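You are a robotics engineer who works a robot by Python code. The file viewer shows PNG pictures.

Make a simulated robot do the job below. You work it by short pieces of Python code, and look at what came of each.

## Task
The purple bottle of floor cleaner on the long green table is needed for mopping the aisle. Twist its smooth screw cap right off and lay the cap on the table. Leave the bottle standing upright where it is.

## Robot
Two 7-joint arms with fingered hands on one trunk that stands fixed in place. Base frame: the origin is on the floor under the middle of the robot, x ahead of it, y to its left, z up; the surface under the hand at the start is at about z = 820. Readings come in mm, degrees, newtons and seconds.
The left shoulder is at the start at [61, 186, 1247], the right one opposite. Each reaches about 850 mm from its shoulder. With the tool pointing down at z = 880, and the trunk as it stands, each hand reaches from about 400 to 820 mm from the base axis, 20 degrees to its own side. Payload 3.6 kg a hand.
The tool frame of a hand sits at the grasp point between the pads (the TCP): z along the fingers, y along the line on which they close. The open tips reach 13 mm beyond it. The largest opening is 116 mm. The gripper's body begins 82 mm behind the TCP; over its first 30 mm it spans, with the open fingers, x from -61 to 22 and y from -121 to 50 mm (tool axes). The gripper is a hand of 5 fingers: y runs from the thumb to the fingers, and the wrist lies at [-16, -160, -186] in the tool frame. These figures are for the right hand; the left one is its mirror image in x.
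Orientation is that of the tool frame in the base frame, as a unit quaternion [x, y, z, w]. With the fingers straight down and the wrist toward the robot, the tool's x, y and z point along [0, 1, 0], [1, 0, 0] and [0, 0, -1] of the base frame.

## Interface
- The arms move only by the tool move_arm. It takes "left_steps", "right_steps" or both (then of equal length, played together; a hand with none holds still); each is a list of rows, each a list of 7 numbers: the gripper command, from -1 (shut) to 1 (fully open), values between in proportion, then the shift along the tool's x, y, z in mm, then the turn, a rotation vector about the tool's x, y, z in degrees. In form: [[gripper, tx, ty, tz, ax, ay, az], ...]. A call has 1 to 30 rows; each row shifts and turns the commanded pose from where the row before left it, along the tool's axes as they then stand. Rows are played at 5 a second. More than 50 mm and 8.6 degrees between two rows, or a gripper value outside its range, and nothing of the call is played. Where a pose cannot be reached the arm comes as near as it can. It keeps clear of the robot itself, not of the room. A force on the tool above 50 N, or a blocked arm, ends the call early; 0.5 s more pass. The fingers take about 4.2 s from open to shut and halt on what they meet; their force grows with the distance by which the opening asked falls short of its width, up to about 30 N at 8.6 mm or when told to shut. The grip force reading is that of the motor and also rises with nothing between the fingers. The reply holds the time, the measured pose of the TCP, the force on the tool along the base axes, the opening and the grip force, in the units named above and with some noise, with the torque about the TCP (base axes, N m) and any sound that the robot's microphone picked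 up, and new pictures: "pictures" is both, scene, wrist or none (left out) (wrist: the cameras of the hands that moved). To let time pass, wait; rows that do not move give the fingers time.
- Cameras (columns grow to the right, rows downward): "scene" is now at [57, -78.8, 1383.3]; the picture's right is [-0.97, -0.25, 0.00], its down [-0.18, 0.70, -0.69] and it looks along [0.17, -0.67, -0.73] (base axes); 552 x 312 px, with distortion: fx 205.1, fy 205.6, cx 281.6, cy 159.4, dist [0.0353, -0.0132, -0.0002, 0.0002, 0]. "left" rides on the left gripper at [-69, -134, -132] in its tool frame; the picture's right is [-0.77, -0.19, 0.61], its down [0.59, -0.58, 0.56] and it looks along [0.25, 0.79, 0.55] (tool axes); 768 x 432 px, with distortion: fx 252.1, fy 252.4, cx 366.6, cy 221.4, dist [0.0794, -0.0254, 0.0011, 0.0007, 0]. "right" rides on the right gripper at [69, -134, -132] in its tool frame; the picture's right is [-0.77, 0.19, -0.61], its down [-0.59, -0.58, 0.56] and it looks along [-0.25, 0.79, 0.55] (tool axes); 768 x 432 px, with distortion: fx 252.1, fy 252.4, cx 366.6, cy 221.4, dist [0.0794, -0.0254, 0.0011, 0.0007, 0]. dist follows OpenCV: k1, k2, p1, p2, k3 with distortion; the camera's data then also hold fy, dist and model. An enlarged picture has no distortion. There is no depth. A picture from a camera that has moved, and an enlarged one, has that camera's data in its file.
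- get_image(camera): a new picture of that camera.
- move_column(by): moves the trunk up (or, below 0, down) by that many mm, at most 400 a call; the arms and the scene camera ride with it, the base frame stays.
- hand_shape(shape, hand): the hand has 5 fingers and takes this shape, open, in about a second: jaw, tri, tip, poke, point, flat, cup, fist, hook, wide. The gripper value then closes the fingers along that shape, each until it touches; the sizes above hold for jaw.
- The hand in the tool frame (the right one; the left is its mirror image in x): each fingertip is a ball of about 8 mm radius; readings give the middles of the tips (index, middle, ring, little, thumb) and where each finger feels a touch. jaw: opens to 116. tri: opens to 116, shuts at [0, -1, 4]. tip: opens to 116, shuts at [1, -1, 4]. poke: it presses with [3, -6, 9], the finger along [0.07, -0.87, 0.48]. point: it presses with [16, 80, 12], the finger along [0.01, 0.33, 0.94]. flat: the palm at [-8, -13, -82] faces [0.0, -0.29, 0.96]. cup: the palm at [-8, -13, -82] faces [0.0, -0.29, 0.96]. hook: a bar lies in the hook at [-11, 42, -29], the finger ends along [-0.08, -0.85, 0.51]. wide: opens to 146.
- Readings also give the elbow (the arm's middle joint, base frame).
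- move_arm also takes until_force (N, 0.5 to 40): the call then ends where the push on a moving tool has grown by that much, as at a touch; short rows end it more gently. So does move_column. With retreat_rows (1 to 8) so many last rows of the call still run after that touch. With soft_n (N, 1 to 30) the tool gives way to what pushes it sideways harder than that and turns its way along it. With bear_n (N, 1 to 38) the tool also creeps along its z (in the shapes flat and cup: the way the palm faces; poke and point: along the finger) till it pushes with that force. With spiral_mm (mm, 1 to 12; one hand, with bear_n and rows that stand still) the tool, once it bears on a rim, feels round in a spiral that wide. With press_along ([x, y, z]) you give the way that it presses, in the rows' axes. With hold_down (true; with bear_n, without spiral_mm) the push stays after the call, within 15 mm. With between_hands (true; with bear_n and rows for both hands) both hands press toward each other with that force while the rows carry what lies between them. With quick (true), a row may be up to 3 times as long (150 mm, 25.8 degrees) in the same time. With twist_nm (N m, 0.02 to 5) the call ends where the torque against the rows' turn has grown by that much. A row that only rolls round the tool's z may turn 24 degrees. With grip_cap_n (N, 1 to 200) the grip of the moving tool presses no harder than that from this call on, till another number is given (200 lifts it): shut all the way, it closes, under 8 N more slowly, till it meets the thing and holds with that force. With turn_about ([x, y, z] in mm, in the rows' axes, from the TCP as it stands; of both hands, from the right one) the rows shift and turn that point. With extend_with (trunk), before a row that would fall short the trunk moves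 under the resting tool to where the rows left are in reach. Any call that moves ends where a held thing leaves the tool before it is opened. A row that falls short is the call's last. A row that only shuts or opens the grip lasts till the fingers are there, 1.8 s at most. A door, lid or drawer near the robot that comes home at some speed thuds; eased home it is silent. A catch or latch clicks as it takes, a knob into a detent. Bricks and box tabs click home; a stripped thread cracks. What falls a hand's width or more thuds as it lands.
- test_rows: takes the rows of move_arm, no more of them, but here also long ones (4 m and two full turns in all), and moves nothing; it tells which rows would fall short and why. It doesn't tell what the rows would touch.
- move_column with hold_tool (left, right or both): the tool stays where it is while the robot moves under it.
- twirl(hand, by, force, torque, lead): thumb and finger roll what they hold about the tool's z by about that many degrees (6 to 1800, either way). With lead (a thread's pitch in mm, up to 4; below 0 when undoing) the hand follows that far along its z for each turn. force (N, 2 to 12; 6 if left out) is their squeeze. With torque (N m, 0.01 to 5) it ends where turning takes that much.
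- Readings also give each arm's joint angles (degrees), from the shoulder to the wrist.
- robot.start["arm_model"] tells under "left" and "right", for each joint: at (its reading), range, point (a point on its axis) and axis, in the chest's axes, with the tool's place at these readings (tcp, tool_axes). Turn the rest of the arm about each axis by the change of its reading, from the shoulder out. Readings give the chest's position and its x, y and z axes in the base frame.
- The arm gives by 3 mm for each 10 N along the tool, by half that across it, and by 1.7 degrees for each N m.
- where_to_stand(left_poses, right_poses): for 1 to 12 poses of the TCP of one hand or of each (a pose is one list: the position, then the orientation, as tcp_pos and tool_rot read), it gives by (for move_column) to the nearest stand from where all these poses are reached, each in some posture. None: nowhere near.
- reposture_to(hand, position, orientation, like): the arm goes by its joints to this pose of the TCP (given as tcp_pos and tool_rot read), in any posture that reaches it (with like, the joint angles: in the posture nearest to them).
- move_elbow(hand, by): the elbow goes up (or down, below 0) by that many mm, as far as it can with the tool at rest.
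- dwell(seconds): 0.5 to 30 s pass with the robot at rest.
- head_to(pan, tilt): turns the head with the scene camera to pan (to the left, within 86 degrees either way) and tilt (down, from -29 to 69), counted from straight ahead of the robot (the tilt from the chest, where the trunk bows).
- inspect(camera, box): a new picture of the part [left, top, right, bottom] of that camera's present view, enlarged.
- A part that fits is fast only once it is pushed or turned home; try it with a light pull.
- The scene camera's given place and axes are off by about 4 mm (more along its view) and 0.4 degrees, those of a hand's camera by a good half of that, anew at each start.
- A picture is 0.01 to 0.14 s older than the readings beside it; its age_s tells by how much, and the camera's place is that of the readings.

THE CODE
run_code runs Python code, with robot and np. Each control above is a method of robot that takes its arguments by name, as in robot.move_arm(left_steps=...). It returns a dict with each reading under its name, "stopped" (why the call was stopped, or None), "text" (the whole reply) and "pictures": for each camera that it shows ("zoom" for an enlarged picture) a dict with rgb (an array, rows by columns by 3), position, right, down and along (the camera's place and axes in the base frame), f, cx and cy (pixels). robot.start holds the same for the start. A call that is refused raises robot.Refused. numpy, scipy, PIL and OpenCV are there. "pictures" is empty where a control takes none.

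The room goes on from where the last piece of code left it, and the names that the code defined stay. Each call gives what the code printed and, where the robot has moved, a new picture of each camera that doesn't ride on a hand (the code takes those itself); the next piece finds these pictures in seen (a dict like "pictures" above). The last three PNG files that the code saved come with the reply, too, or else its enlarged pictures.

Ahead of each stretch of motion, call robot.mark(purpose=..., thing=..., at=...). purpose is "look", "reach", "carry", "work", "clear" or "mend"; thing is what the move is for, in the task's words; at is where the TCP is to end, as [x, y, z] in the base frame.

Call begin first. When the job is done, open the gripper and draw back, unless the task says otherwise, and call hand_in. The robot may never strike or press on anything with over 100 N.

Request:
begin()

```text
The code runs in /workdir/runs/start0.
clock: 0.0
left_tcp_pos: [597.8, -27.1, 1276.5]
left_tool_rot: [0.707, 0.707, -0.001, 0.0]
left_ft_force: [0.3, 0.8, -0.6]
left_ft_torque: [0.01, -0.02, -0.02]
left_finger_gap: 115.8
left_gripper_force: 0.0
left_shape: jaw
left_fingertips: [[-9.2, 66.3, 5.0], [9.7, 66.6, 4.6], [27.8, 66.1, 0.7], [43.9, 66.0, -20.4], [0.2, -66.2, 3.0]]
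left_joint angles: [95.0, 27.8, -36.0, 86.9, 42.3, -108.0, 55.4]
left_elbow: [368.2, 210.2, 1287.1]
right_tcp_pos: [397.9, -443.6, 1201.2]
right_tool_rot: [0.707, 0.707, 0.0, 0.001]
right_ft_force: [0.0, 0.1, 0.1]
right_ft_torque: [-0.04, -0.02, 0.01]
right_finger_gap: 116.0
right_gripper_force: 0.0
right_shape: jaw
right_fingertips: [[9.6, 66.3, 4.8], [-10.5, 65.5, 5.7], [-27.4, 66.1, 0.5], [-43.5, 66.0, -19.5], [-0.7, -67.4, 4.2]]
right_joint angles: [62.2, 138.6, -60.5, 118.3, 122.5, -36.1, -0.5]
right_elbow: [-47.6, -431.6, 1400.7]
trunk travel left (down, up): [-421.0, 341.0]
chest position: [20.0, -1.3, 1227.8]
chest axes: [[0.9978, 0.0, -0.0664], [0.0, 1.0, 0.0003], [0.0664, -0.0003, 0.9978]]
head pan, tilt: [-75.8, 46.6]
at 0 s; pictures: scene
```

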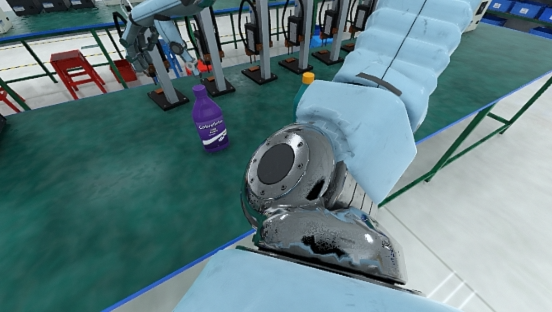

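```python
from PIL import Image
import json
print({k:v for k,v in robot.start.items() if k not in('pictures','text')})
def save(p,name,scale=1):
    im=Image.fromarray(p['rgb'])
    if scale!=1: im=im.resize((int(im.width*scale),int(im.height*scale)),Image.LANCZOS)
    im.save(name)
P0={}
for c in ['scene','left','right']:
    r=robot.get_image(camera=c)
    P0[c]=r['pictures'][c]
    print({k:v for k,v in P0[c].items() if k!='rgb'})
    save(P0[c],c+'.png',2 if c=='scene' else 1.5)
```

```text
{'stopped': None, 'clock': 0.0, 'left_tcp_pos': [597.8, -27.1, 1276.5], 'left_tool_rot': [0.707, 0.707, -0.001, 0.0], 'left_ft_force': [0.3, 0.8, -0.6], 'left_ft_torque': [0.01, -0.02, -0.02], 'left_finger_gap': 115.8, 'left_gripper_force': 0.0, 'left_shape': 'jaw', 'left_fingertips': [[-9.2, 66.3, 5.0], [9.7, 66.6, 4.6], [27.8, 66.1, 0.7], [43.9, 66.0, -20.4], [0.2, -66.2, 3.0]], 'left_joint angles': [95.0, 27.8, -36.0, 86.9, 42.3, -108.0, 55.4], 'left_elbow': [368.2, 210.2, 1287.1], 'right_tcp_pos': [397.9, -443.6, 1201.2], 'right_tool_rot': [0.707, 0.707, 0.0, 0.001], 'right_ft_force': [0.0, 0.1, 0.1], 'right_ft_torque': [-0.04, -0.02, 0.01], 'right_finger_gap': 116.0, 'right_gripper_force': 0.0, 'right_shape': 'jaw', 'right_fingertips': [[9.6, 66.3, 4.8], [-10.5, 65.5, 5.7], [-27.4, 66.1, 0.5], [-43.5, 66.0, -19.5], [-0.7, -67.4, 4.2]], 'right_joint angles': [62.2, 138.6, -60.5, 118.3, 122.5, -36.1, -0.5], 'right_elbow': [-47.6, -431.6, 1400.7], 'trunk travel left (down, up)': [-421.0, 341.0], 'chest position': [20.0, -1.3, 1227.8], 'chest axes': [[0.9978, 0.0, -0.0664], [0.0, 1.0, 0.0003], [0.0664, -0.0003, 0.9978]], 'head pan, tilt': [-75.8, 46.6], 'arm_model': {'left': {'at': [94.99, 27.83, -36.0, 86.85, 42.35, -107.97, 55.44], 'range': [[-66.0, 170.0], [-23.0, 147.0], [-147.0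, 147.0], [2.0, 144.0], [-164.0, 164.0], [-115.0, 115.0], [-172.0, 172.0]], 'point': [[19.7, 125.0, 0.1], [39.7, 186.6, 20.9], [131.3, 200.7, 33.7], [346.3, 210.6, 81.2], [383.1, 144.1, 140.9], [401.0, -9.2, 261.4], [444.2, -9.3, 227.4]], 'axis': [[0.0001, -0.9554, -0.2952], [-0.0872, -0.2941, 0.9518], [-0.9791, -0.1511, -0.1364], [0.2001, -0.5907, -0.7817], [-0.0913, 0.7831, -0.6152], [-0.5092, -0.5676, -0.647], [-0.7859, 0.0002, 0.6184]], 'slides': [False, False, False, False, False, False, False], 'tcp': [573.1, -25.5, 86.1], 'tool_axes': [[0.0, 1.0, -0.0004], [0.9978, 0.0001, 0.0663], [0.0663, -0.0004, -0.9978]]}, 'right': {'at': [62.17, 138.64, -60.47, 118.33, 122.47, -36.1, -0.52], 'range': [[-66.0, 170.0], [-23.0, 147.0], [-147.0, 147.0], [2.0, 144.0], [-164.0, 164.0], [-115.0, 115.0], [-172.0, 172.0]], 'point': [[19.7, -124.2, 0.1], [37.4, -189.0, 10.4], [-5.8, -258.6, 55.8], [-80.7, -432.7, 168.1], [11.8, -457.9, 180.2], [207.5, -459.1, 173.1], [250.7, -459.1, 139.1]], 'axis': [[-0.0001, -0.9552, 0.2958], [-0.4667, -0.2616, -0.8448], [-0.4615, -0.7429, 0.485], [0.0342, 0.5314, 0.8465], [0.9993, -0.0059, -0.0366], [-0.0061, -1.0, -0.0063], [0.7859, -0.0009, -0.6184]], 'slides': [False, False, False, False, False, False, False], 'tcp': [379.6, -443.1, -2.3], 'tool_axes': [[0.0005, 1.0, -0.0009], [0.9978, -0.0004, 0.0663], [0.0663, -0.0009, -0.9978]]}}}
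{'position': array([  57. ,  -78.8, 1383.3]), 'right': array([-9.695e-01, -2.452e-01,  2.000e-04]), 'down': array([-0.1784,  0.705 , -0.6864]), 'along': array([ 0.1682, -0.6655, -0.7272]), 'f': 205.1, 'cx': 281.6, 'cy': 159.4, 'fy': 205.6, 'dist': array([ 0.0353, -0.0132, -0.0002,  0.0002,  0.    ]), 'model': 'radial', 'age_s': 0.075}
{'position': array([ 463.8,  -95.1, 1406. ]), 'right': array([-0.1874, -0.7683, -0.612 ]), 'down': array([-0.5775,  0.5901, -0.5641]), 'along': array([ 0.7946,  0.2478, -0.5543]), 'f': 252.1, 'cx': 366.6, 'cy': 221.4, 'fy': 252.4, 'dist': array([ 0.0794, -0.0254,  0.0011,  0.0007,  0.    ]), 'model': 'radial', 'age_s': 0.066}
{'position': array([ 265. , -373.9, 1333.2]), 'right': array([ 0.188 , -0.7692,  0.6108]), 'down': array([-0.5774, -0.5896, -0.5648]), 'along': array([ 0.7945, -0.2466, -0.5549]), 'f': 252.1, 'cx': 366.6, 'cy': 221.4, 'fy': 252.4, 'dist': array([ 0.0794, -0.0254,  0.0011,  0.0007,  0.    ]), 'model': 'radial', 'age_s': 0.076}
at 0 s; pictures: scene.png, left.png, right.png
```

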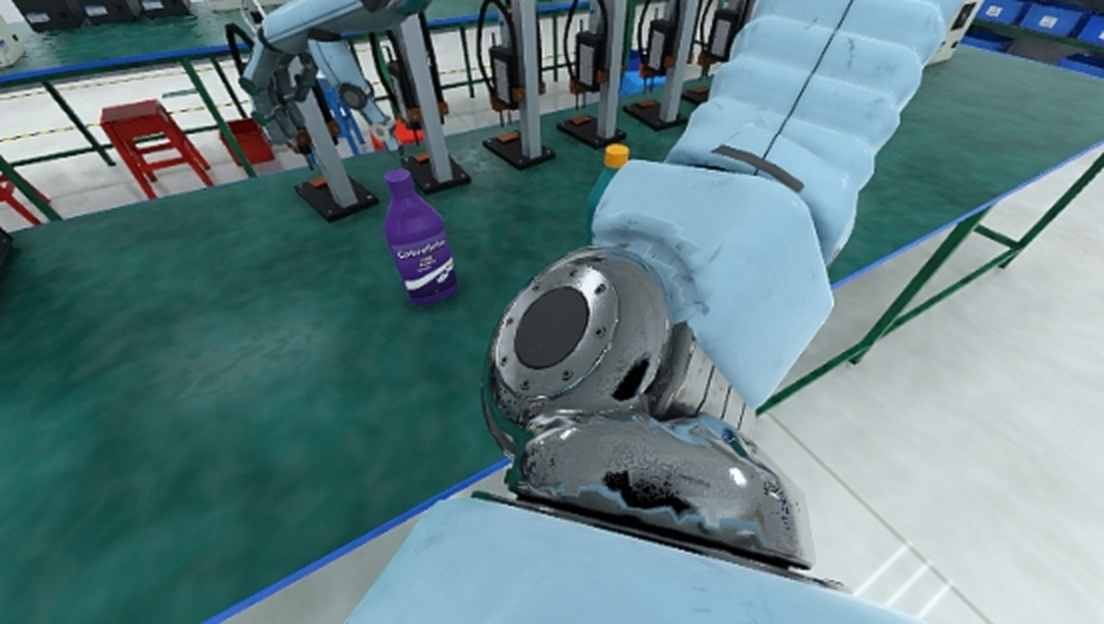

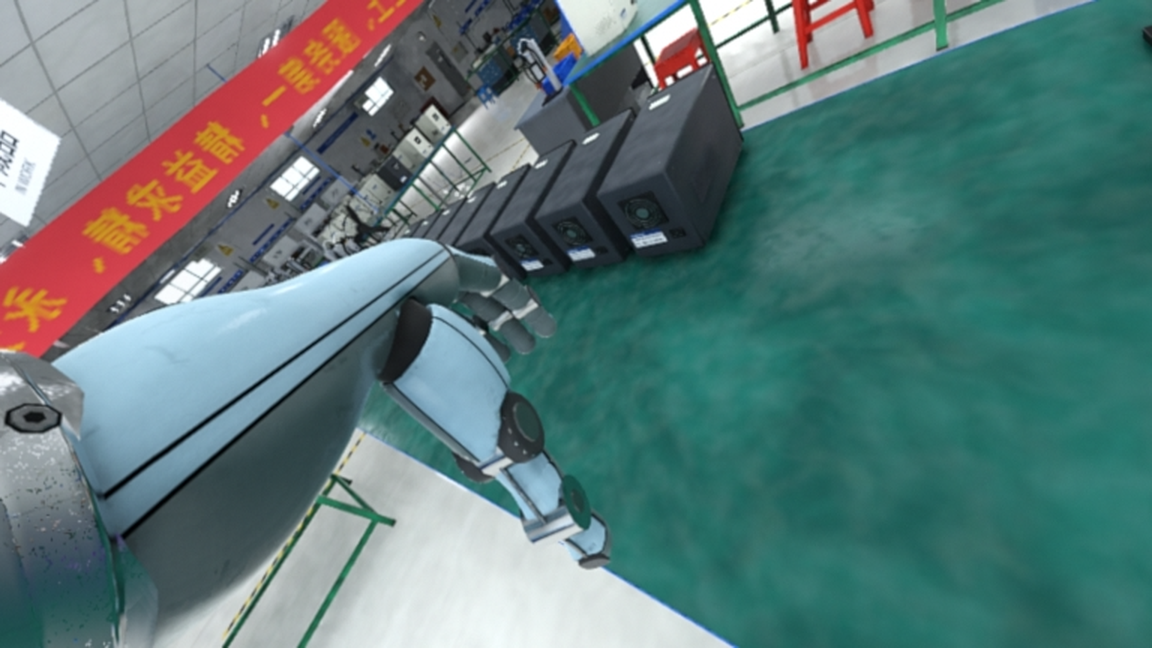

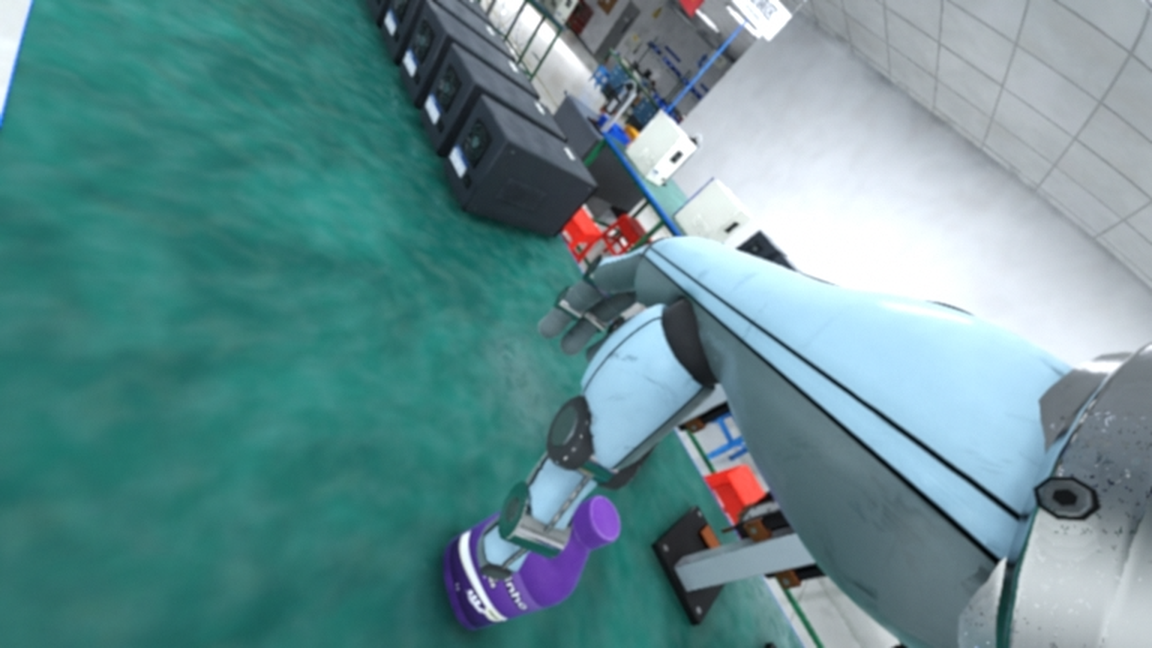

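```python
Z={}
r=robot.inspect(camera='scene',box=[150,75,290,160]); Z['s']=r['pictures']['zoom']; save(Z['s'],'zs.png')
print({k:v for k,v in Z['s'].items() if k!='rgb'},Z['s']['rgb'].shape)
r=robot.inspect(camera='right',box=[270,310,450,430]); Z['r']=r['pictures']['zoom']; save(Z['r'],'zr.png')
print({k:v for k,v in Z['r'].items() if k!='rgb'},Z['r']['rgb'].shape)
```

```text
{'position': array([  57. ,  -78.8, 1383.3]), 'right': array([-9.695e-01, -2.452e-01,  2.000e-04]), 'down': array([-0.1784,  0.705 , -0.6864]), 'along': array([ 0.1682, -0.6655, -0.7272]), 'f': 765.5, 'cx': 503.0, 'cy': 312.2, 'age_s': 0.075} (315, 552, 3)
{'position': array([ 265. , -373.9, 1333.2]), 'right': array([ 0.188 , -0.7692,  0.6108]), 'down': array([-0.5774, -0.5896, -0.5648]), 'along': array([ 0.7945, -0.2466, -0.5549]), 'f': 969.9, 'cx': 408.9, 'cy': -333.9, 'age_s': 0.076} (435, 768, 3)
at 0 s; pictures: zs.png, zr.png
```

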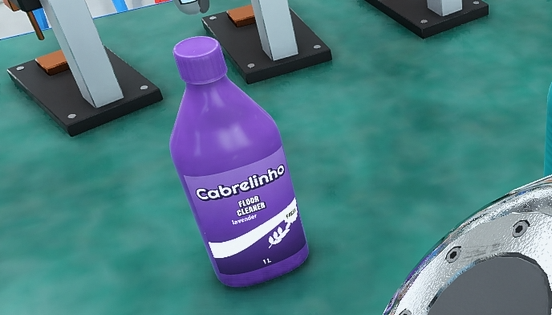

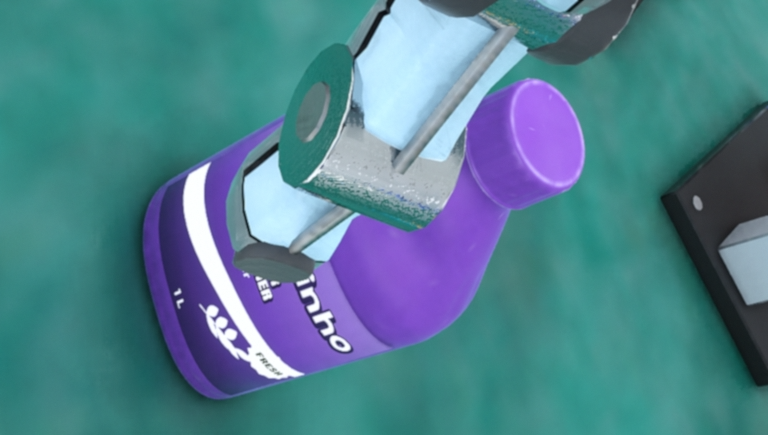

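```python
import cv2
from scipy.spatial.transform import Rotation as Rot
def ray(p,u,v):
    if 'dist' in p:
        K=np.array([[p['f'],0,p['cx']],[0,p.get('fy',p['f']),p['cy']],[0,0,1]])
        x,y=cv2.undistortPoints(np.array([[[u,v]]],float),K,np.array(p['dist']))[0,0]
    else:
        x=(u-p['cx'])/p['f']; y=(v-p['cy'])/p['f']
    d=x*np.array(p['right'])+y*np.array(p['down'])+np.array(p['along'])
    return np.array(p['position'],float),d/np.linalg.norm(d)
def proj(p,X):
    X=np.atleast_2d(X)-np.array(p['position'])
    x=X@np.array(p['right']);y=X@np.array(p['down']);z=X@np.array(p['along'])
    x=x/z;y=y/z
    if 'dist' in p:
        k1,k2,p1,p2,k3=p['dist'];r2=x*x+y*y;k=1+k1*r2+k2*r2**2+k3*r2**3
        x,y=x*k+2*p1*x*y+p2*(r2+2*x*x),y*k+p1*(r2+2*y*y)+2*p2*x*y
    return np.c_[x*p['f']+p['cx'],y*p.get('fy',p['f'])+p['cy']]
def tri(rs):
    A=np.zeros((3,3));b=np.zeros(3)
    for o,d in rs:
        M=np.eye(3)-np.outer(d,d);A+=M;b+=M@o
    X=np.linalg.solve(A,b)
    return X,[np.linalg.norm(np.cross(X-o,d)) for o,d in rs]
def onz(p,u,v,z):
    o,d=ray(p,u,v);return o+d*(z-o[2])/d[2]
print(tri([ray(Z['s'],196,46),ray(Z['r'],548,133)]))
for uv in [(222,284),(262,285),(308,258)]: print(onz(Z['s'],*uv,820))
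for uv in [(143,240),(165,340),(208,398)]: print(onz(Z['r'],*uv,820))
r=robot.inspect(camera='scene',box=[160,78,252,130]); Z['s1']=r['pictures']['zoom']; save(Z['s1'],'zs1.png',2)
r=robot.inspect(camera='scene',box=[170,108,262,160]); Z['s2']=r['pictures']['zoom']; save(Z['s2'],'zs2.png',2)
r=robot.inspect(camera='scene',box=[230,30,390,130]); Z['s3']=r['pictures']['zoom']; save(Z['s3'],'zs3.png',2)
```

```text
(array([ 460.45030583, -606.19651142, 1065.83811569]), [np.float64(1.2339471791897905), np.float64(1.2339471791896657)])
[ 482.81786182 -561.43575765  820.        ]
[ 441.49428013 -570.35742348  820.        ]
[ 412.08394967 -620.77139347  820.        ]
[ 459.92699124 -560.70993136  820.        ]
[ 426.30644173 -589.65016283  820.        ]
[ 413.19494785 -620.482888    820.        ]
at 0 s; pictures: zs1.png, zs2.png, zs3.png
```

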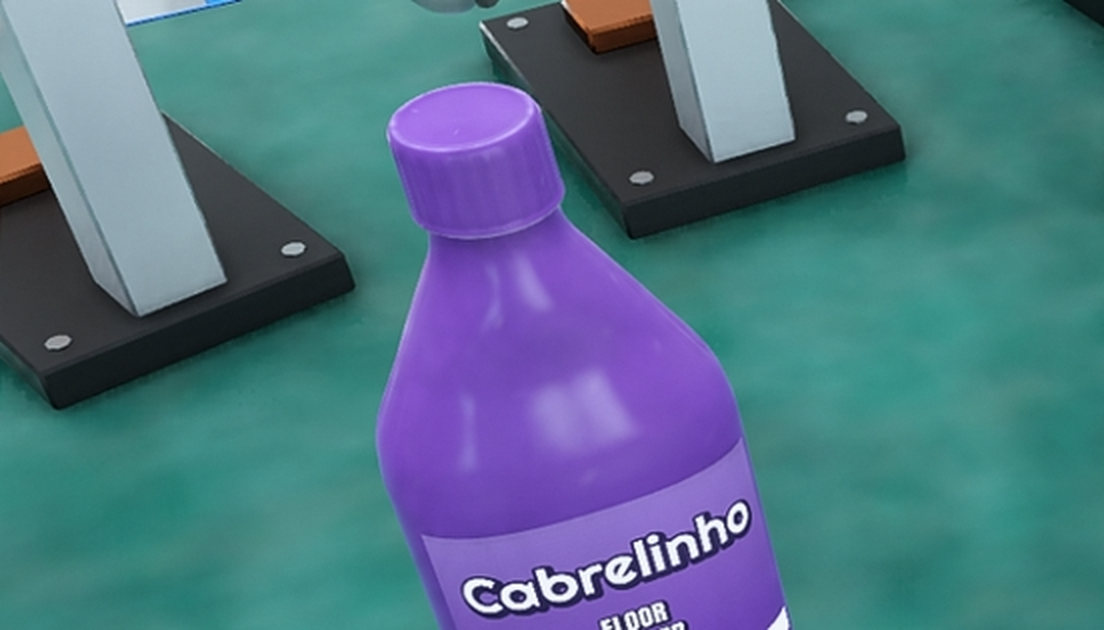

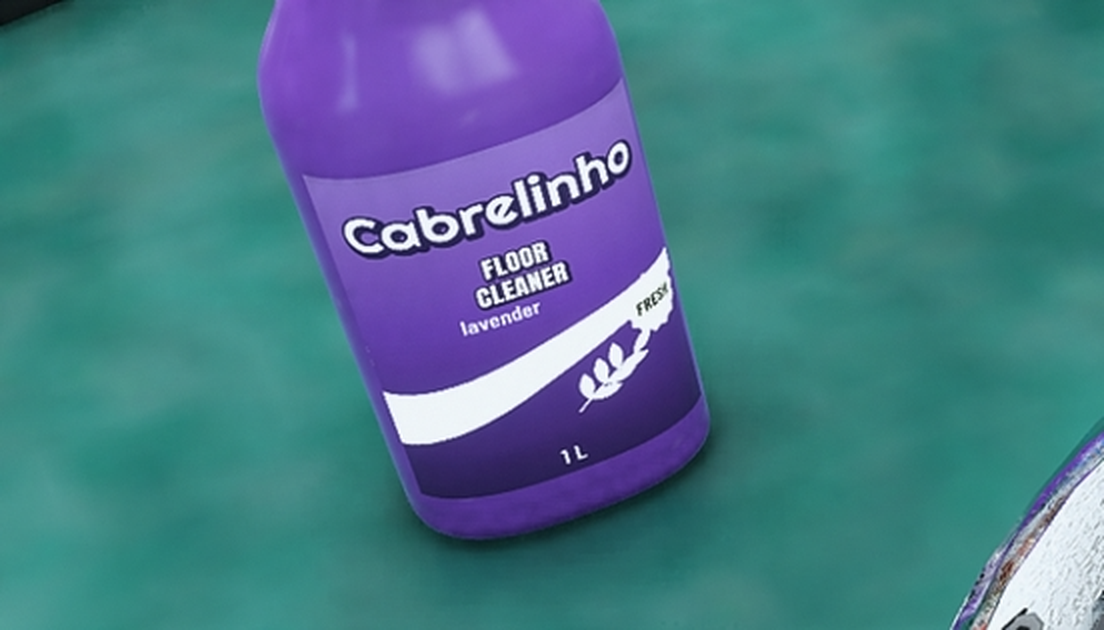

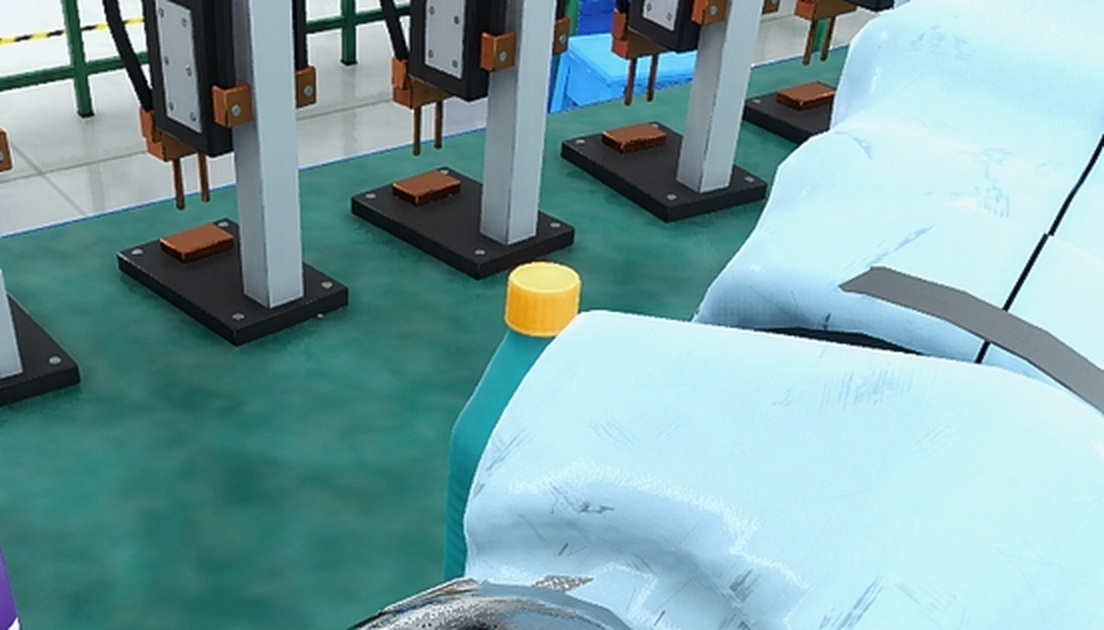

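```python
np.set_printoptions(precision=1,suppress=True)
s=P0['scene']
print('near edge',[onz(s,u/2,v/2,820) for u,v in [(210,622),(505,463),(835,288),(1100,142)]])
print('far edge',[onz(s,u/2,v/2,820) for u,v in [(20,230),(290,170),(500,125)]])
print('stand1',[onz(s,u/2,v/2,820) for u,v in [(294,190),(328,222),(378,203)]])
print('stand2',[onz(Z['s3'],u/2,v/2,820) for u,v in [(120,268),(236,345),(347,303)]])
print('stand3',[onz(Z['s3'],u/2,v/2,820) for u,v in [(352,212),(478,278),(573,242)]])
print('col1',[onz(Z['s1'],u/2,v/2,840) for u,v in [(137,315),(226,283),(92,278)]])
print('col2',[onz(Z['s1'],u/2,v/2,840) for u,v in [(712,162),(795,140)]])
for z in (1030,1066,1100):
    a=onz(Z['s3'],509/2,277/2,z);b=onz(Z['s3'],580/2,277/2,z);print('teal cap',(a+b)/2,np.linalg.norm(a-b))
# features
print('cap top',tri([ray(Z['s1'],463/2,117/2),ray(Z['r'],548,133)]))
print('1L',tri([ray(Z['s2'],574/2,455/2),ray(Z['r'],179,298)]))
print('o',tri([ray(Z['s2'],617/2,158/2),ray(Z['r'],340,343)]))
print('FRESH F',tri([ray(Z['s2'],639/2,309/2),ray(Z['r'],259,357)]))
print('stem',tri([ray(Z['s2'],579/2,411/2),ray(Z['r'],199,304)]))
a=onz(Z['s1'],387/2,135/2,1066);b=onz(Z['s1'],540/2,103/2,1066);print(a,b,np.linalg.norm(a-b))
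print('label top')
for z in [960,965]:
  print([onz(Z['s2'],u/2,v/2,z) for u,v in [(303,175),(360,178),(420,168),(480,150),(540,128),(590,102),(622,78)]])
print('label bottom')
print([onz(Z['s2'],u/2,v/2,840) for u,v in [(421,494),(470,498),(520,490),(580,471),(640,444),(685,415),(700,393)]])
```

```text
near edge [array([451.4, -56. , 820. ]), array([ 198.5, -302.9,  820. ]), array([-320. , -809.9,  820. ]), array([-1226.9, -1719.3,   820. ])]
far edge [array([1472.1, -558.7,  820. ]), array([1069.4, -960.6,  820. ]), array([  611.4, -1406.5,   820. ])]
stand1 [array([ 986.4, -870.5,  820. ]), array([ 810.8, -764.1,  820. ]), array([ 742.6, -870.1,  820. ])]
stand2 [array([  605.8, -1243.2,   820. ]), array([  447.2, -1122.6,   820. ]), array([  372.3, -1225.8,   820. ])]
stand3 [array([  420.6, -1426.8,   820. ]), array([  263.5, -1307.4,   820. ]), array([  186.5, -1410.6,   820. ])]
col1 [array([ 787.5, -801.7,  840. ]), array([ 766.7, -831.7,  840. ]), array([ 822. , -821.6,  840. ])]
col2 [array([ 618.5, -970.7,  840. ]), array([ 591.7, -997.4,  840. ])]
teal cap [ 147.8 -860.6 1030. ] 42.93418334286871
teal cap [ 138.6 -780.9 1066. ] 38.559344394826596
teal cap [ 129.8 -705.7 1100. ] 34.427552055009045
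cap top (array([ 461.5, -607.5, 1064.4]), [np.float64(1.2834030873490063), np.float64(1.2834030873486957)])
1L (array([ 433.7, -577.9,  848.8]), [np.float64(1.0464871783165965), np.float64(1.0464871783166263)])
o (array([ 413.4, -612.1,  942.2]), [np.float64(0.718301908208902), np.float64(0.7183019082090195)])
FRESH F (array([ 413.7, -604.4,  891. ]), [np.float64(0.29378487947137344), np.float64(0.2937848794714533)])
stem (array([ 429.5, -581.2,  865.4]), [np.float64(0.977461810231156), np.float64(0.9774618102312469)])
[ 472.3 -591.9 1066. ] [ 442.4 -617.  1066. ] 39.01724298573377
label top
[array([ 480.7, -561.9,  960. ]), array([ 464.4, -564.6,  960. ]), array([ 450.3, -573. ,  960. ]), array([ 438. , -584.9,  960. ]), array([ 426.3, -598.8,  960. ]), array([ 418. , -614.1,  960. ]), array([ 414.3, -627.5,  960. ])]
[array([ 475.7, -556.2,  965. ]), array([ 459.6, -558.9,  965. ]), array([ 445.7, -567.1,  965. ]), array([ 433.5, -578.9,  965. ]), array([ 421.9, -592.6,  965. ]), array([ 413.8, -607.7,  965. ]), array([ 410.1, -621. ,  965. ])]
label bottom
[array([ 477.6, -558.3,  840. ]), array([ 461.8, -560.4,  840. ]), array([ 448.2, -567.6,  840. ]), array([ 433.8, -580.3,  840. ]), array([ 420.7, -596.6,  840. ]), array([ 412.5, -613.1,  840. ]), array([ 412.3, -624.3,  840. ])]
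at 0 s; pictures: none, as the robot has not moved
```

```python
from scipy.optimize import least_squares
pts=np.array([onz(Z['s2'],u/2,v/2,840)[:2] for u,v in [(421,494),(470,498),(520,490),(580,471),(640,444),(685,415),(700,393)]]+[onz(Z['s2'],u/2,v/2,962)[:2] for u,v in [(303,175),(360,178),(420,168),(480,150),(540,128),(590,102),(622,78)]])
C=np.array([461.,-607.])
def res(p):
    th,a,b,n=p;d=pts-C;u=d@[np.cos(th),np.sin(th)];v=d@[-np.sin(th),np.cos(th)]
    return ((abs(u/a)**n+abs(v/b)**n)**(1/n)-1)*45
f=least_squares(res,[0.8,50,35,2.5]);print(np.degrees(f.x[0]),f.x[1:],f.fun)
def Raz(az,el=0,xdown=True,roll=0):
    az=np.radians(az);el=np.radians(el)
    z=np.array([np.cos(az)*np.cos(el),np.sin(az)*np.cos(el),-np.sin(el)])
    y=np.array([-np.sin(az),np.cos(az),0])*(1 if xdown else -1)
    x=np.cross(y,z)
    return Rot.from_matrix(np.c_[x,y,z])*Rot.from_euler('z',roll,degrees=True)
def Rdown(yaz):
    a=np.radians(yaz);y=np.array([np.cos(a),np.sin(a),0]);z=np.array([0,0,-1.]);return Rot.from_matrix(np.c_[np.cross(y,z),y,z])
def pose(p,R): return [float(v) for v in p]+[float(v) for v in R.as_quat()]
for az in (-90,-105,-120,-132):
  for el in (0,20):
    r=robot.where_to_stand(left_poses=[pose([461,-607,940],Raz(az,el))])
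    print(az,el,r['text'])
for yaz in (-30,-60,-75):
    r=robot.where_to_stand(left_poses=[pose([461,-607,1055],Rdown(yaz))]);print('L top',yaz,r['text'])
    r=robot.where_to_stand(right_poses=[pose([461,-607,1055],Rdown(yaz))]);print('R top',yaz,r['text'])
```

```text
45.747191756841 [53.3 36.5  2.4] [ 0.2  1.   1.7  2.1  1.3  1.6  0.5 -1.  -1.2 -1.4 -2.  -2.2 -1.8  0.3]
-90 0 by: None
-90 20 by: None
-105 0 by: None
-105 20 by: None
-120 0 by: None
-120 20 by: None
-132 0 by: None
-132 20 by: None
L top -30 by: None
R top -30 by: 0.0
L top -60 by: None
R top -60 by: 0.0
L top -75 by: None
R top -75 by: 0.0
at 0 s; pictures: scene
```

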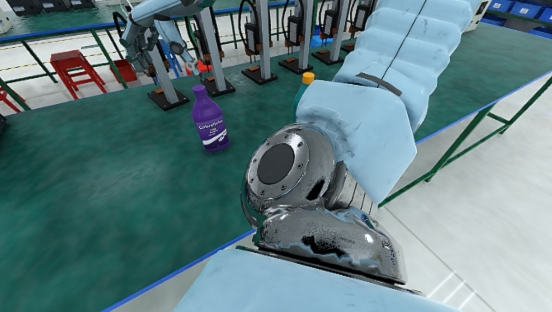

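```python
import time
t0=time.time()
for p in ([461,-607,980],[461,-570,980],[461,-540,980],[461,-500,980],[461,-450,980]):
  out=[]
  for az in (-90,-105,-120):
    for roll in (0,-20,20):
      r=robot.where_to_stand(left_poses=[pose(p,Raz(az,10,True,roll))])
      out.append((az,roll,r.get('by')))
  print(p,out)
print(time.time()-t0)
print(r)
```

```text
[461, -607, 980] [(-90, 0, None), (-90, -20, None), (-90, 20, None), (-105, 0, None), (-105, -20, None), (-105, 20, None), (-120, 0, None), (-120, -20, None), (-120, 20, None)]
[461, -570, 980] [(-90, 0, None), (-90, -20, None), (-90, 20, None), (-105, 0, None), (-105, -20, None), (-105, 20, None), (-120, 0, None), (-120, -20, None), (-120, 20, None)]
[461, -540, 980] [(-90, 0, None), (-90, -20, None), (-90, 20, None), (-105, 0, None), (-105, -20, None), (-105, 20, None), (-120, 0, None), (-120, -20, None), (-120, 20, None)]
[461, -500, 980] [(-90, 0, None), (-90, -20, None), (-90, 20, None), (-105, 0, None), (-105, -20, None), (-105, 20, -200.0), (-120, 0, -400.0), (-120, -20, None), (-120, 20, -400.0)]
[461, -450, 980] [(-90, 0, None), (-90, -20, None), (-90, 20, None), (-105, 0, -400.0), (-105, -20, None), (-105, 20, None), (-120, 0, -400.0), (-120, -20, -200.0), (-120, 20, -300.0)]
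4.949178695678711
{'stopped': None, 'text': 'by: -300.0', 'by': -300.0, 'pictures': {}}
at 0 s; pictures: scene
```

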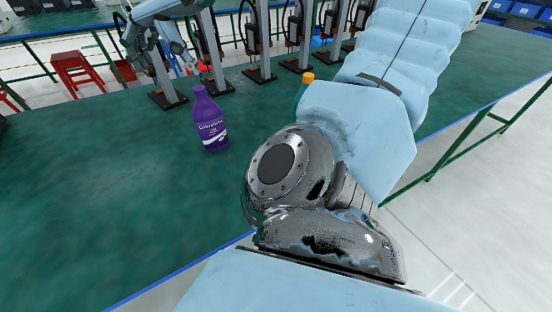

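```python
from scipy.spatial.transform import Slerp, RotationSpline
from scipy.interpolate import PchipInterpolator, CubicSpline
S=dict(robot.start)
def cur(h): return np.array(S[h+'_tcp_pos'],float),Rot.from_quat(S[h+'_tool_rot'])
def rows_from(p0,R0,poses,grips):
    rows=[]
    if np.isscalar(grips): grips=[grips]*len(poses)
    for (p,R),g in zip(poses,grips):
        p=np.array(p,float)
        rows.append([float(g)]+[float(v) for v in R0.inv().apply(p-p0)]+[float(v) for v in (R0.inv()*R).as_rotvec(degrees=True)])
        p0,R0=p,R
    return rows
def RR(az,el=0): return Raz(az,el,False)
print(RR(45).as_matrix())
B0=np.array([461.,-607.])
W=np.array([450.,-190.])
for el in (0,15):
    ps=[([440,-625,1140],RR(45,el)),([*B0,945],RR(45,el)),([*B0,975],RR(45,el)),([*W,975],RR(75,el)),([*W,945],RR(75,el))]
    print(robot.test_rows(right_steps=rows_from(*cur('right'),ps,1))['text'])
ps=[([*W,1130],Rdown(-120)),([*W,1050],Rdown(-120))]+[([*W,1050],Rdown(a)) for a in (-130,-140,-150,-120,-90,-60,-30,0,20,40,50,60,70)]
print(robot.test_rows(left_steps=rows_from(*cur('left'),ps,1))['text'])
```

```text
[[-0.   0.7  0.7]
 [ 0.  -0.7  0.7]
 [ 1.   0.   0. ]]
right hand would fall short: row 1, 2, 3, 4, 5 (row 1: joint 2, 5 at its end (1 is at the shoulder); short by 27.0 mm and 13.0 degrees; another posture of the arm reaches the last pose; with extend_with the robot looks for a place from which the rows are in reach)
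right fingertips at the last pose, as now bent (base frame): [[516.0, -202.0, 954.0], [516.0, -202.0, 935.0], [514.0, -207.0, 917.0], [509.0, -226.0, 901.0], [387.0, -168.0, 945.0]]
right hand would fall short: row 2, 3, 4, 5 (row 2: joint 2, 3 at its end (1 is at the shoulder); short by 170.0 mm and 0.0 degrees; another posture of the arm reaches the last pose; with extend_with the robot looks for a place from which the rows are in reach)
right fingertips at the last pose, as now bent (base frame): [[516.0, -200.0, 952.0], [515.0, -205.0, 934.0], [512.0, -214.0, 917.0], [506.0, -236.0, 907.0], [387.0, -169.0, 944.0]]
left hand would fall short: row 5, 13, 14, 15 (row 5: the arm is stretched; short by 2.0 mm and 5.0 degrees; no clear posture reaches the last pose from here; it does with the tool turned by [-28.0, 10.0, 0.0] degrees about the base axes; with extend_with the robot looks for a place from which the rows are in reach)
left fingertips at the last pose, as now bent (base frame): [[481.0, -130.0, 1044.0], [463.0, -123.0, 1044.0], [446.0, -117.0, 1049.0], [431.0, -112.0, 1069.0], [427.0, -252.0, 1045.0]]
at 0 s; pictures: scene
```

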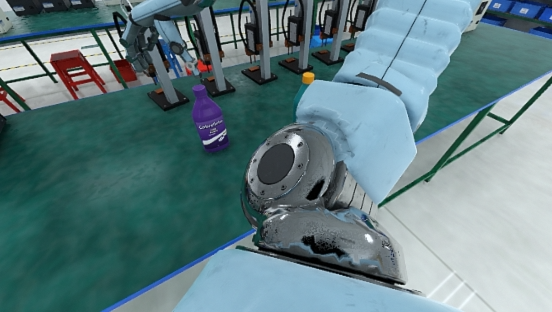

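```python
AM=robot.start['arm_model']
def chest():
    return np.array(S['chest position']),np.array(S['chest axes']).T
def fk(h,q,full=False):
    m=AM[h];R=np.eye(3);t=np.zeros(3);pts=[]
    for i in range(7):
        p=np.array(m['point'][i]);a=np.array(m['axis'][i]);a=a/np.linalg.norm(a)
        pts.append(R@p+t)
        Ri=Rot.from_rotvec(a*np.radians(q[i]-m['at'][i])).as_matrix()
        t=R@(p-Ri@p)+t;R=R@Ri
    cp,cR=chest()
    P=cR@(R@np.array(m['tcp'])+t)+cp;T=cR@R@np.array(m['tool_axes']).T
    if full: return P,Rot.from_matrix(T),np.array(pts)@cR.T+cp
    return P,Rot.from_matrix(T)
for h in('left','right'):
    P,R,pts=fk(h,S[h+'_joint angles'],True);print(P,R.as_quat(),pts[3])
def ik(h,p,R,q0,w=0.02,elz=None):
    rg=np.array(AM[h]['range']);q0=np.clip(np.array(q0,float),rg[:,0]+.1,rg[:,1]-.1)
    def f(q):
        P,T,pts=fk(h,q,True)
        e=[P-p,3*(T*R.inv()).as_rotvec(degrees=True),w*(q-q0)]
        if elz is not None: e.append([0.1*(pts[3][2]-elz)])
        return np.concatenate(e)
    s=least_squares(f,q0,bounds=(rg[:,0],rg[:,1]),max_nfev=60)
    return s.x,np.linalg.norm(s.fun[:6]),fk(h,s.x,True)[2][3]
rng=np.random.default_rng(0)
rg=np.array(AM['right']['range'])
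for name,p,R in [('above',[440,-625,1140],RR(45,0)),('grasp',[*B0,945],RR(45,0)),('work',[*W,945],RR(75,0))]:
    print(name)
    for k in range(10):
        q,e,el=ik('right',np.array(p),R,rng.uniform(rg[:,0],rg[:,1]),0.005)
        if e<2: print(q,round(e,1),el)
```

```text
[ 597.4  -27.  1275.8] [ 0.7  0.7  0.  -0. ] [ 370.9  209.1 1285.9]
[ 398.8 -444.3 1200.1] [ 0.7  0.7  0.  -0. ] [ -49.2 -434.2 1400.6]
above
[  78.6  114.3 -131.1   82.9   81.6   56.   119.5] 0.0 [  45.1 -491.7 1319.3]
[  56.1   37.4  110.7   83.7 -149.4  108.7 -172. ] 0.0 [ 278.  -367.4 1099.4]
[  19.2   35.    76.4   83.9 -105.9   76.4 -147.7] 0.0 [ 132.6 -389.9  999.2]
[-30.3  68.7  32.6  81.8  -7.5  24.9 172. ] 0.0 [ -46.2 -485.5 1148.1]
[  16.1   35.8   73.6   83.8 -102.7   73.1 -146.9] 0.0 [ 117.8 -394.6  998.1]
[  -0.1   43.    58.6   83.3  -84.1   54.2 -145.7] 0.0 [  40.2 -424.6 1015. ]
[  -4.    45.5   55.1   83.2  -78.8   49.5 -146.6] 0.0 [  23.1 -432.7 1025. ]
[  84.2  114.6 -136.    82.6  -99.3  -55.4  -60.3] 0.0 [  43.3 -491.8 1318. ]
[ 27.5 113.4 -84.1  84.  -92.  -59.1 -60.9] 0.0 [  55.8 -490.4 1326.1]
[-10.   49.7  49.8  82.9 110.9 -42.3  30.5] 0.0 [  -0.8 -445.6 1044.9]
grasp
[ 20.6  81.6 -82.2  58.5 -91.8 -65.2 -67.9] 0.0 [ 102.8 -494.1 1160.5]
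[ 18.4  26.4  78.1  58.4  82.8 -70.5  -2.8] 0.0 [ 130.5 -352.3  970.8]
[   1.3   76.2  -43.8   57.8 -113.8  -53.   -64.6] 0.0 [  59.  -491.5 1131.7]
[  39.    80.1 -115.8   58.3  103.8   75.3  113.2] 0.0 [ 143.1 -486.5 1171.9]
[ -0.3  38.1  39.7  57.7 128.7 -47.1 -10.4] 0.0 [  45.  -400.6  991.6]
work
[  -1.7  -14.4   40.   111.2 -100.3   70.2 -171.9] 0.0 [  33.1 -134.   919. ]
[-13.2   7.3  16.4 110.5  95.3 -43.9   9.5] 0.0 [ -28.6 -240.6  924.3]
[-15.1  39.8  -9.4 110.4 -22.4  13.7 146. ] 0.0 [ -29.2 -388.4  990.9]
[-12.4  50.1 -18.9 110.5  31.3  14.7  98.1] 0.0 [  -8.5 -426.6 1022.8]
[ -13.5   47.   -15.8  110.5 -164.   -13.3  -68.3] 0.0 [ -15.9 -415.6 1012.6]
[ -13.5   47.   -15.8  110.5 -164.   -13.3  -68.3] 0.0 [ -15.9 -415.6 1012.6]
at 0 s; pictures: none, as the robot has not moved
```

```python
q0=np.array(S['right_joint angles'])
box=np.array([[x,y,z] for x in(-61,24) for y in (-91,0,85) for z in (-132,-60,12)])
for pp in ([440,-625,1150],[440,-625,1170]):
    q1,e,el=ik('right',np.array(pp),RR(45),[0,43,59,83,96,-54,34]);print(q1,e,el)
    for t in np.linspace(0,1,11):
        P,R,pts=fk('right',q0+(q1-q0)*t,True)
        b=R.apply(box)+P
        print(round(t,1),P,'low',b[b[:,2].argmin()],'elbow',pts[3],'wrist',pts[5])
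```

```text
[ -0.3  44.   58.7  84.   95.5 -54.1  36.1] 0.000847057207600417 [  39.6 -428.1 1018.9]
0.0 [ 398.8 -444.3 1200.1] low [ 307.7 -505.3 1188.1] elbow [ -49.2 -434.2 1400.6] wrist [ 238.7 -460.6 1386.5]
0.1 [ 447.7 -399.8 1210.1] low [ 364.3 -470.4 1195.4] elbow [  -1.8 -454.5 1392.9] wrist [ 287.1 -436.9 1393.1]
0.2 [ 487.1 -353.3 1220.4] low [ 411.1 -430.  1198.2] elbow [  41.3 -471.1 1372.9] wrist [ 324.8 -416.5 1394.5]
0.3 [ 516.6 -314.  1234.3] low [ 446.4 -391.9 1200.4] elbow [  77.5 -483.8 1342.2] wrist [ 351.5 -405.2 1392.6]
0.4 [ 537.6 -290.5 1252.3] low [ 471.  -363.7 1203.9] elbow [ 104.7 -492.4 1302.7] wrist [ 368.1 -407.5 1387.3]
0.5 [ 552.1 -290.3 1271.2] low [ 486.3 -351.9 1207.8] elbow [ 121.3 -496.5 1256.6] wrist [ 375.3 -425.9 1376.1]
0.6 [ 560.2 -317.4 1284.7] low [ 493.2 -360.2 1208.4] elbow [ 126.7 -495.5 1206.4] wrist [ 372.4 -460.2 1355.3]
0.7 [ 559.4 -371.7 1284.8] low [ 490.4 -389.4 1200.7] elbow [ 120.4 -488.9 1154.9] wrist [ 356.7 -506.7 1321.1]
0.8 [ 544.2 -448.3 1264.1] low [ 474.7 -436.1 1179.5] elbow [ 102.9 -475.8 1104.6] wrist [ 324.4 -559.  1271.4]
0.9 [ 506.9 -537.2 1218.8] low [ 441.  -493.5 1142. ] elbow [  75.4 -455.7 1058.5] wrist [ 271.4 -608.  1207.4]
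1.0 [ 440. -625. 1150.] low [ 282.3 -654.  1089. ] elbow [  39.6 -428.1 1018.9] wrist [ 195.  -643.6 1133.8]
[ -0.6  46.   58.9  85.1  94.8 -54.1  39.4] 0.002103925953681047 [  38.8 -435.3 1027.4]
0.0 [ 398.8 -444.3 1200.1] low [ 307.7 -505.3 1188.1] elbow [ -49.2 -434.2 1400.6] wrist [ 238.7 -460.6 1386.5]
0.1 [ 446.9 -400.2 1210.5] low [ 363.3 -470.4 1195.8] elbow [  -2.6 -454.  1393.4] wrist [ 286.3 -436.7 1393.5]
0.2 [ 485.9 -354.1 1221.1] low [ 409.1 -430.1 1199. ] elbow [  39.8 -470.3 1374.3] wrist [ 323.3 -416.  1395.4]
0.3 [ 515.  -314.9 1235.4] low [ 443.8 -392.  1201.7] elbow [  75.4 -483.1 1344.6] wrist [ 349.5 -404.3 1394.3]
0.4 [ 535.8 -291.2 1253.8] low [ 467.9 -363.6 1205.8] elbow [ 102.2 -492.  1306.3] wrist [ 365.6 -406.  1389.9]
0.5 [ 549.9 -290.3 1273.6] low [ 482.9 -351.2 1210.8] elbow [ 118.7 -496.6 1261.4] wrist [ 372.4 -423.6 1380.2]
0.6 [ 557.8 -316.4 1288.7] low [ 489.5 -358.7 1213.1] elbow [ 124.2 -496.5 1212.4] wrist [ 369.2 -457.1 1361.4]
0.7 [ 556.9 -369.8 1291.3] low [ 486.9 -387.  1208. ] elbow [ 118.2 -491.  1161.9] wrist [ 353.6 -503.1 1329.9]
0.8 [ 542.  -445.8 1274.4] low [ 471.8 -433.3 1190.4] elbow [ 101.2 -479.4 1112.5] wrist [ 321.8 -555.5 1283.8]
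0.9 [ 505.6 -535.2 1233.7] low [ 439.3 -491.4 1157.3] elbow [  74.1 -461.1 1066.8] wrist [ 269.8 -605.6 1223.6]
1.0 [ 440. -625. 1170.] low [ 282.3 -654.  1109. ] elbow [  38.8 -435.3 1027.4] wrist [ 195.  -643.6 1153.8]
at 0 s; pictures: none, as the robot has not moved
```

```python
def upd(r,show=True):
    for k,v in r.items():
        if k not in('pictures','text'): S[k]=v
    if show: print(r['text'])
    return r
pp=[445,-623,1160]
q1,e,el=ik('right',np.array(pp),RR(45),[0,43,59,83,96,-54,34])
robot.mark(purpose='reach',thing='purple bottle of floor cleaner',at=[461,-607,945])
r=upd(robot.reposture_to(hand='right',position=pp,orientation=[float(v) for v in RR(45).as_quat()],like=[float(v) for v in q1]))
P1={}
for c in ['scene','right']:
    P1[c]=robot.get_image(camera=c)['pictures'][c]; save(P1[c],c+'.png',2 if c=='scene' else 1.5)
```

```text
clock: 3.9
left_tcp_pos: [598.0, -27.1, 1276.1]
left_tool_rot: [0.707, 0.707, -0.001, 0.0]
left_ft_force: [-0.1, 0.7, -0.3]
left_ft_torque: [-0.03, -0.03, -0.02]
left_finger_gap: 115.8
left_gripper_force: 0.1
left_shape: jaw
left_fingertips: [[-9.2, 66.3, 5.0], [9.7, 66.6, 4.6], [27.8, 66.1, 0.7], [43.9, 66.0, -20.4], [0.2, -66.2, 3.0]]
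left_joint angles: [95.0, 27.8, -36.0, 86.8, 42.3, -108.0, 55.4]
left_elbow: [368.2, 210.2, 1287.1]
right_tcp_pos: [443.8, -624.2, 1159.0]
right_tool_rot: [0.654, 0.273, 0.652, -0.27]
right_ft_force: [0.4, 0.6, -0.6]
right_ft_torque: [0.02, 0.03, 0.0]
right_finger_gap: 116.0
right_gripper_force: 0.0
right_shape: jaw
right_fingertips: [[9.6, 66.3, 4.8], [-10.5, 65.5, 5.7], [-27.4, 66.1, 0.5], [-43.5, 66.0, -19.5], [-0.7, -67.4, 4.2]]
right_joint angles: [-53.1, 90.1, 26.6, 81.1, 56.8, 34.4, 130.1]
right_elbow: [-22.4, -501.5, 1263.1]
trunk travel left (down, up): [-421.0, 341.0]
chest position: [20.0, -1.4, 1227.8]
chest axes: [[0.9978, 0.0, -0.0665], [0.0, 1.0, 0.0004], [0.0665, -0.0004, 0.9978]]
head pan, tilt: [-75.8, 46.6]
at 4 s; pictures: scene, scene.png, right.png
```

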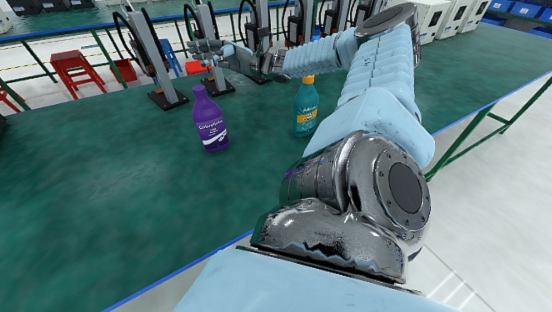

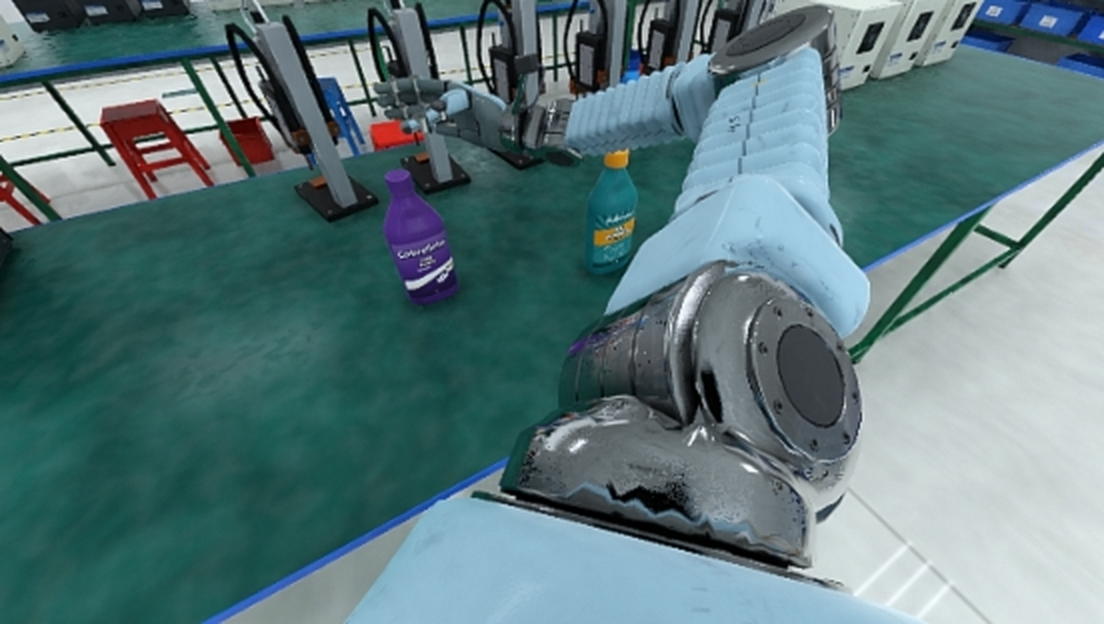

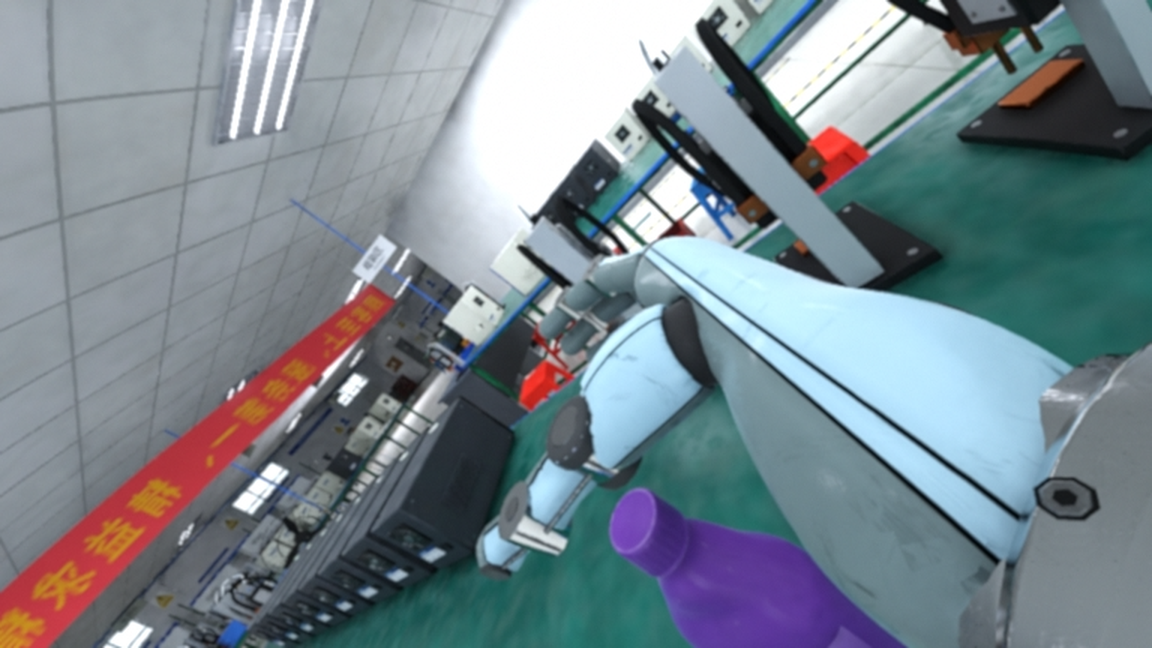

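```python
for az in (60,75,90):
    ps=[([*B0,945],RR(45)),([*B0,975],RR(45)),([*W,975],RR(az)),([*W,945],RR(az)),([*W,975],RR(az)),([*B0,975],RR(45)),([*B0,945],RR(45))]
    print(az,robot.test_rows(right_steps=rows_from(*cur('right'),ps,1))['text'])
r=robot.inspect(camera='right',box=[390,305,620,432]); Z['r2']=r['pictures']['zoom']; save(Z['r2'],'zr.png',1.5)
r=robot.inspect(camera='scene',box=[250,70,380,144]); Z['s4']=r['pictures']['zoom']; save(Z['s4'],'zs.png',2)
print('teal base',onz(P1['scene'],605/2,274/2,820))
```

```text
60 every row is in reach
right fingertips at the last pose, as now bent (base frame): [[513.0, -648.0, 955.0], [513.0, -648.0, 936.0], [509.0, -651.0, 918.0], [495.0, -665.0, 902.0], [418.0, -554.0, 946.0]]
75 every row is in reach
right fingertips at the last pose, as now bent (base frame): [[513.0, -648.0, 955.0], [513.0, -648.0, 936.0], [509.0, -651.0, 918.0], [495.0, -665.0, 902.0], [418.0, -554.0, 946.0]]
90 every row is in reach
right fingertips at the last pose, as now bent (base frame): [[513.0, -648.0, 955.0], [513.0, -648.0, 936.0], [509.0, -651.0, 918.0], [495.0, -666.0, 902.0], [418.0, -555.0, 946.0]]
teal base [ 133.7 -741.1  820. ]
at 4 s; pictures: scene, zr.png, zs.png
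```

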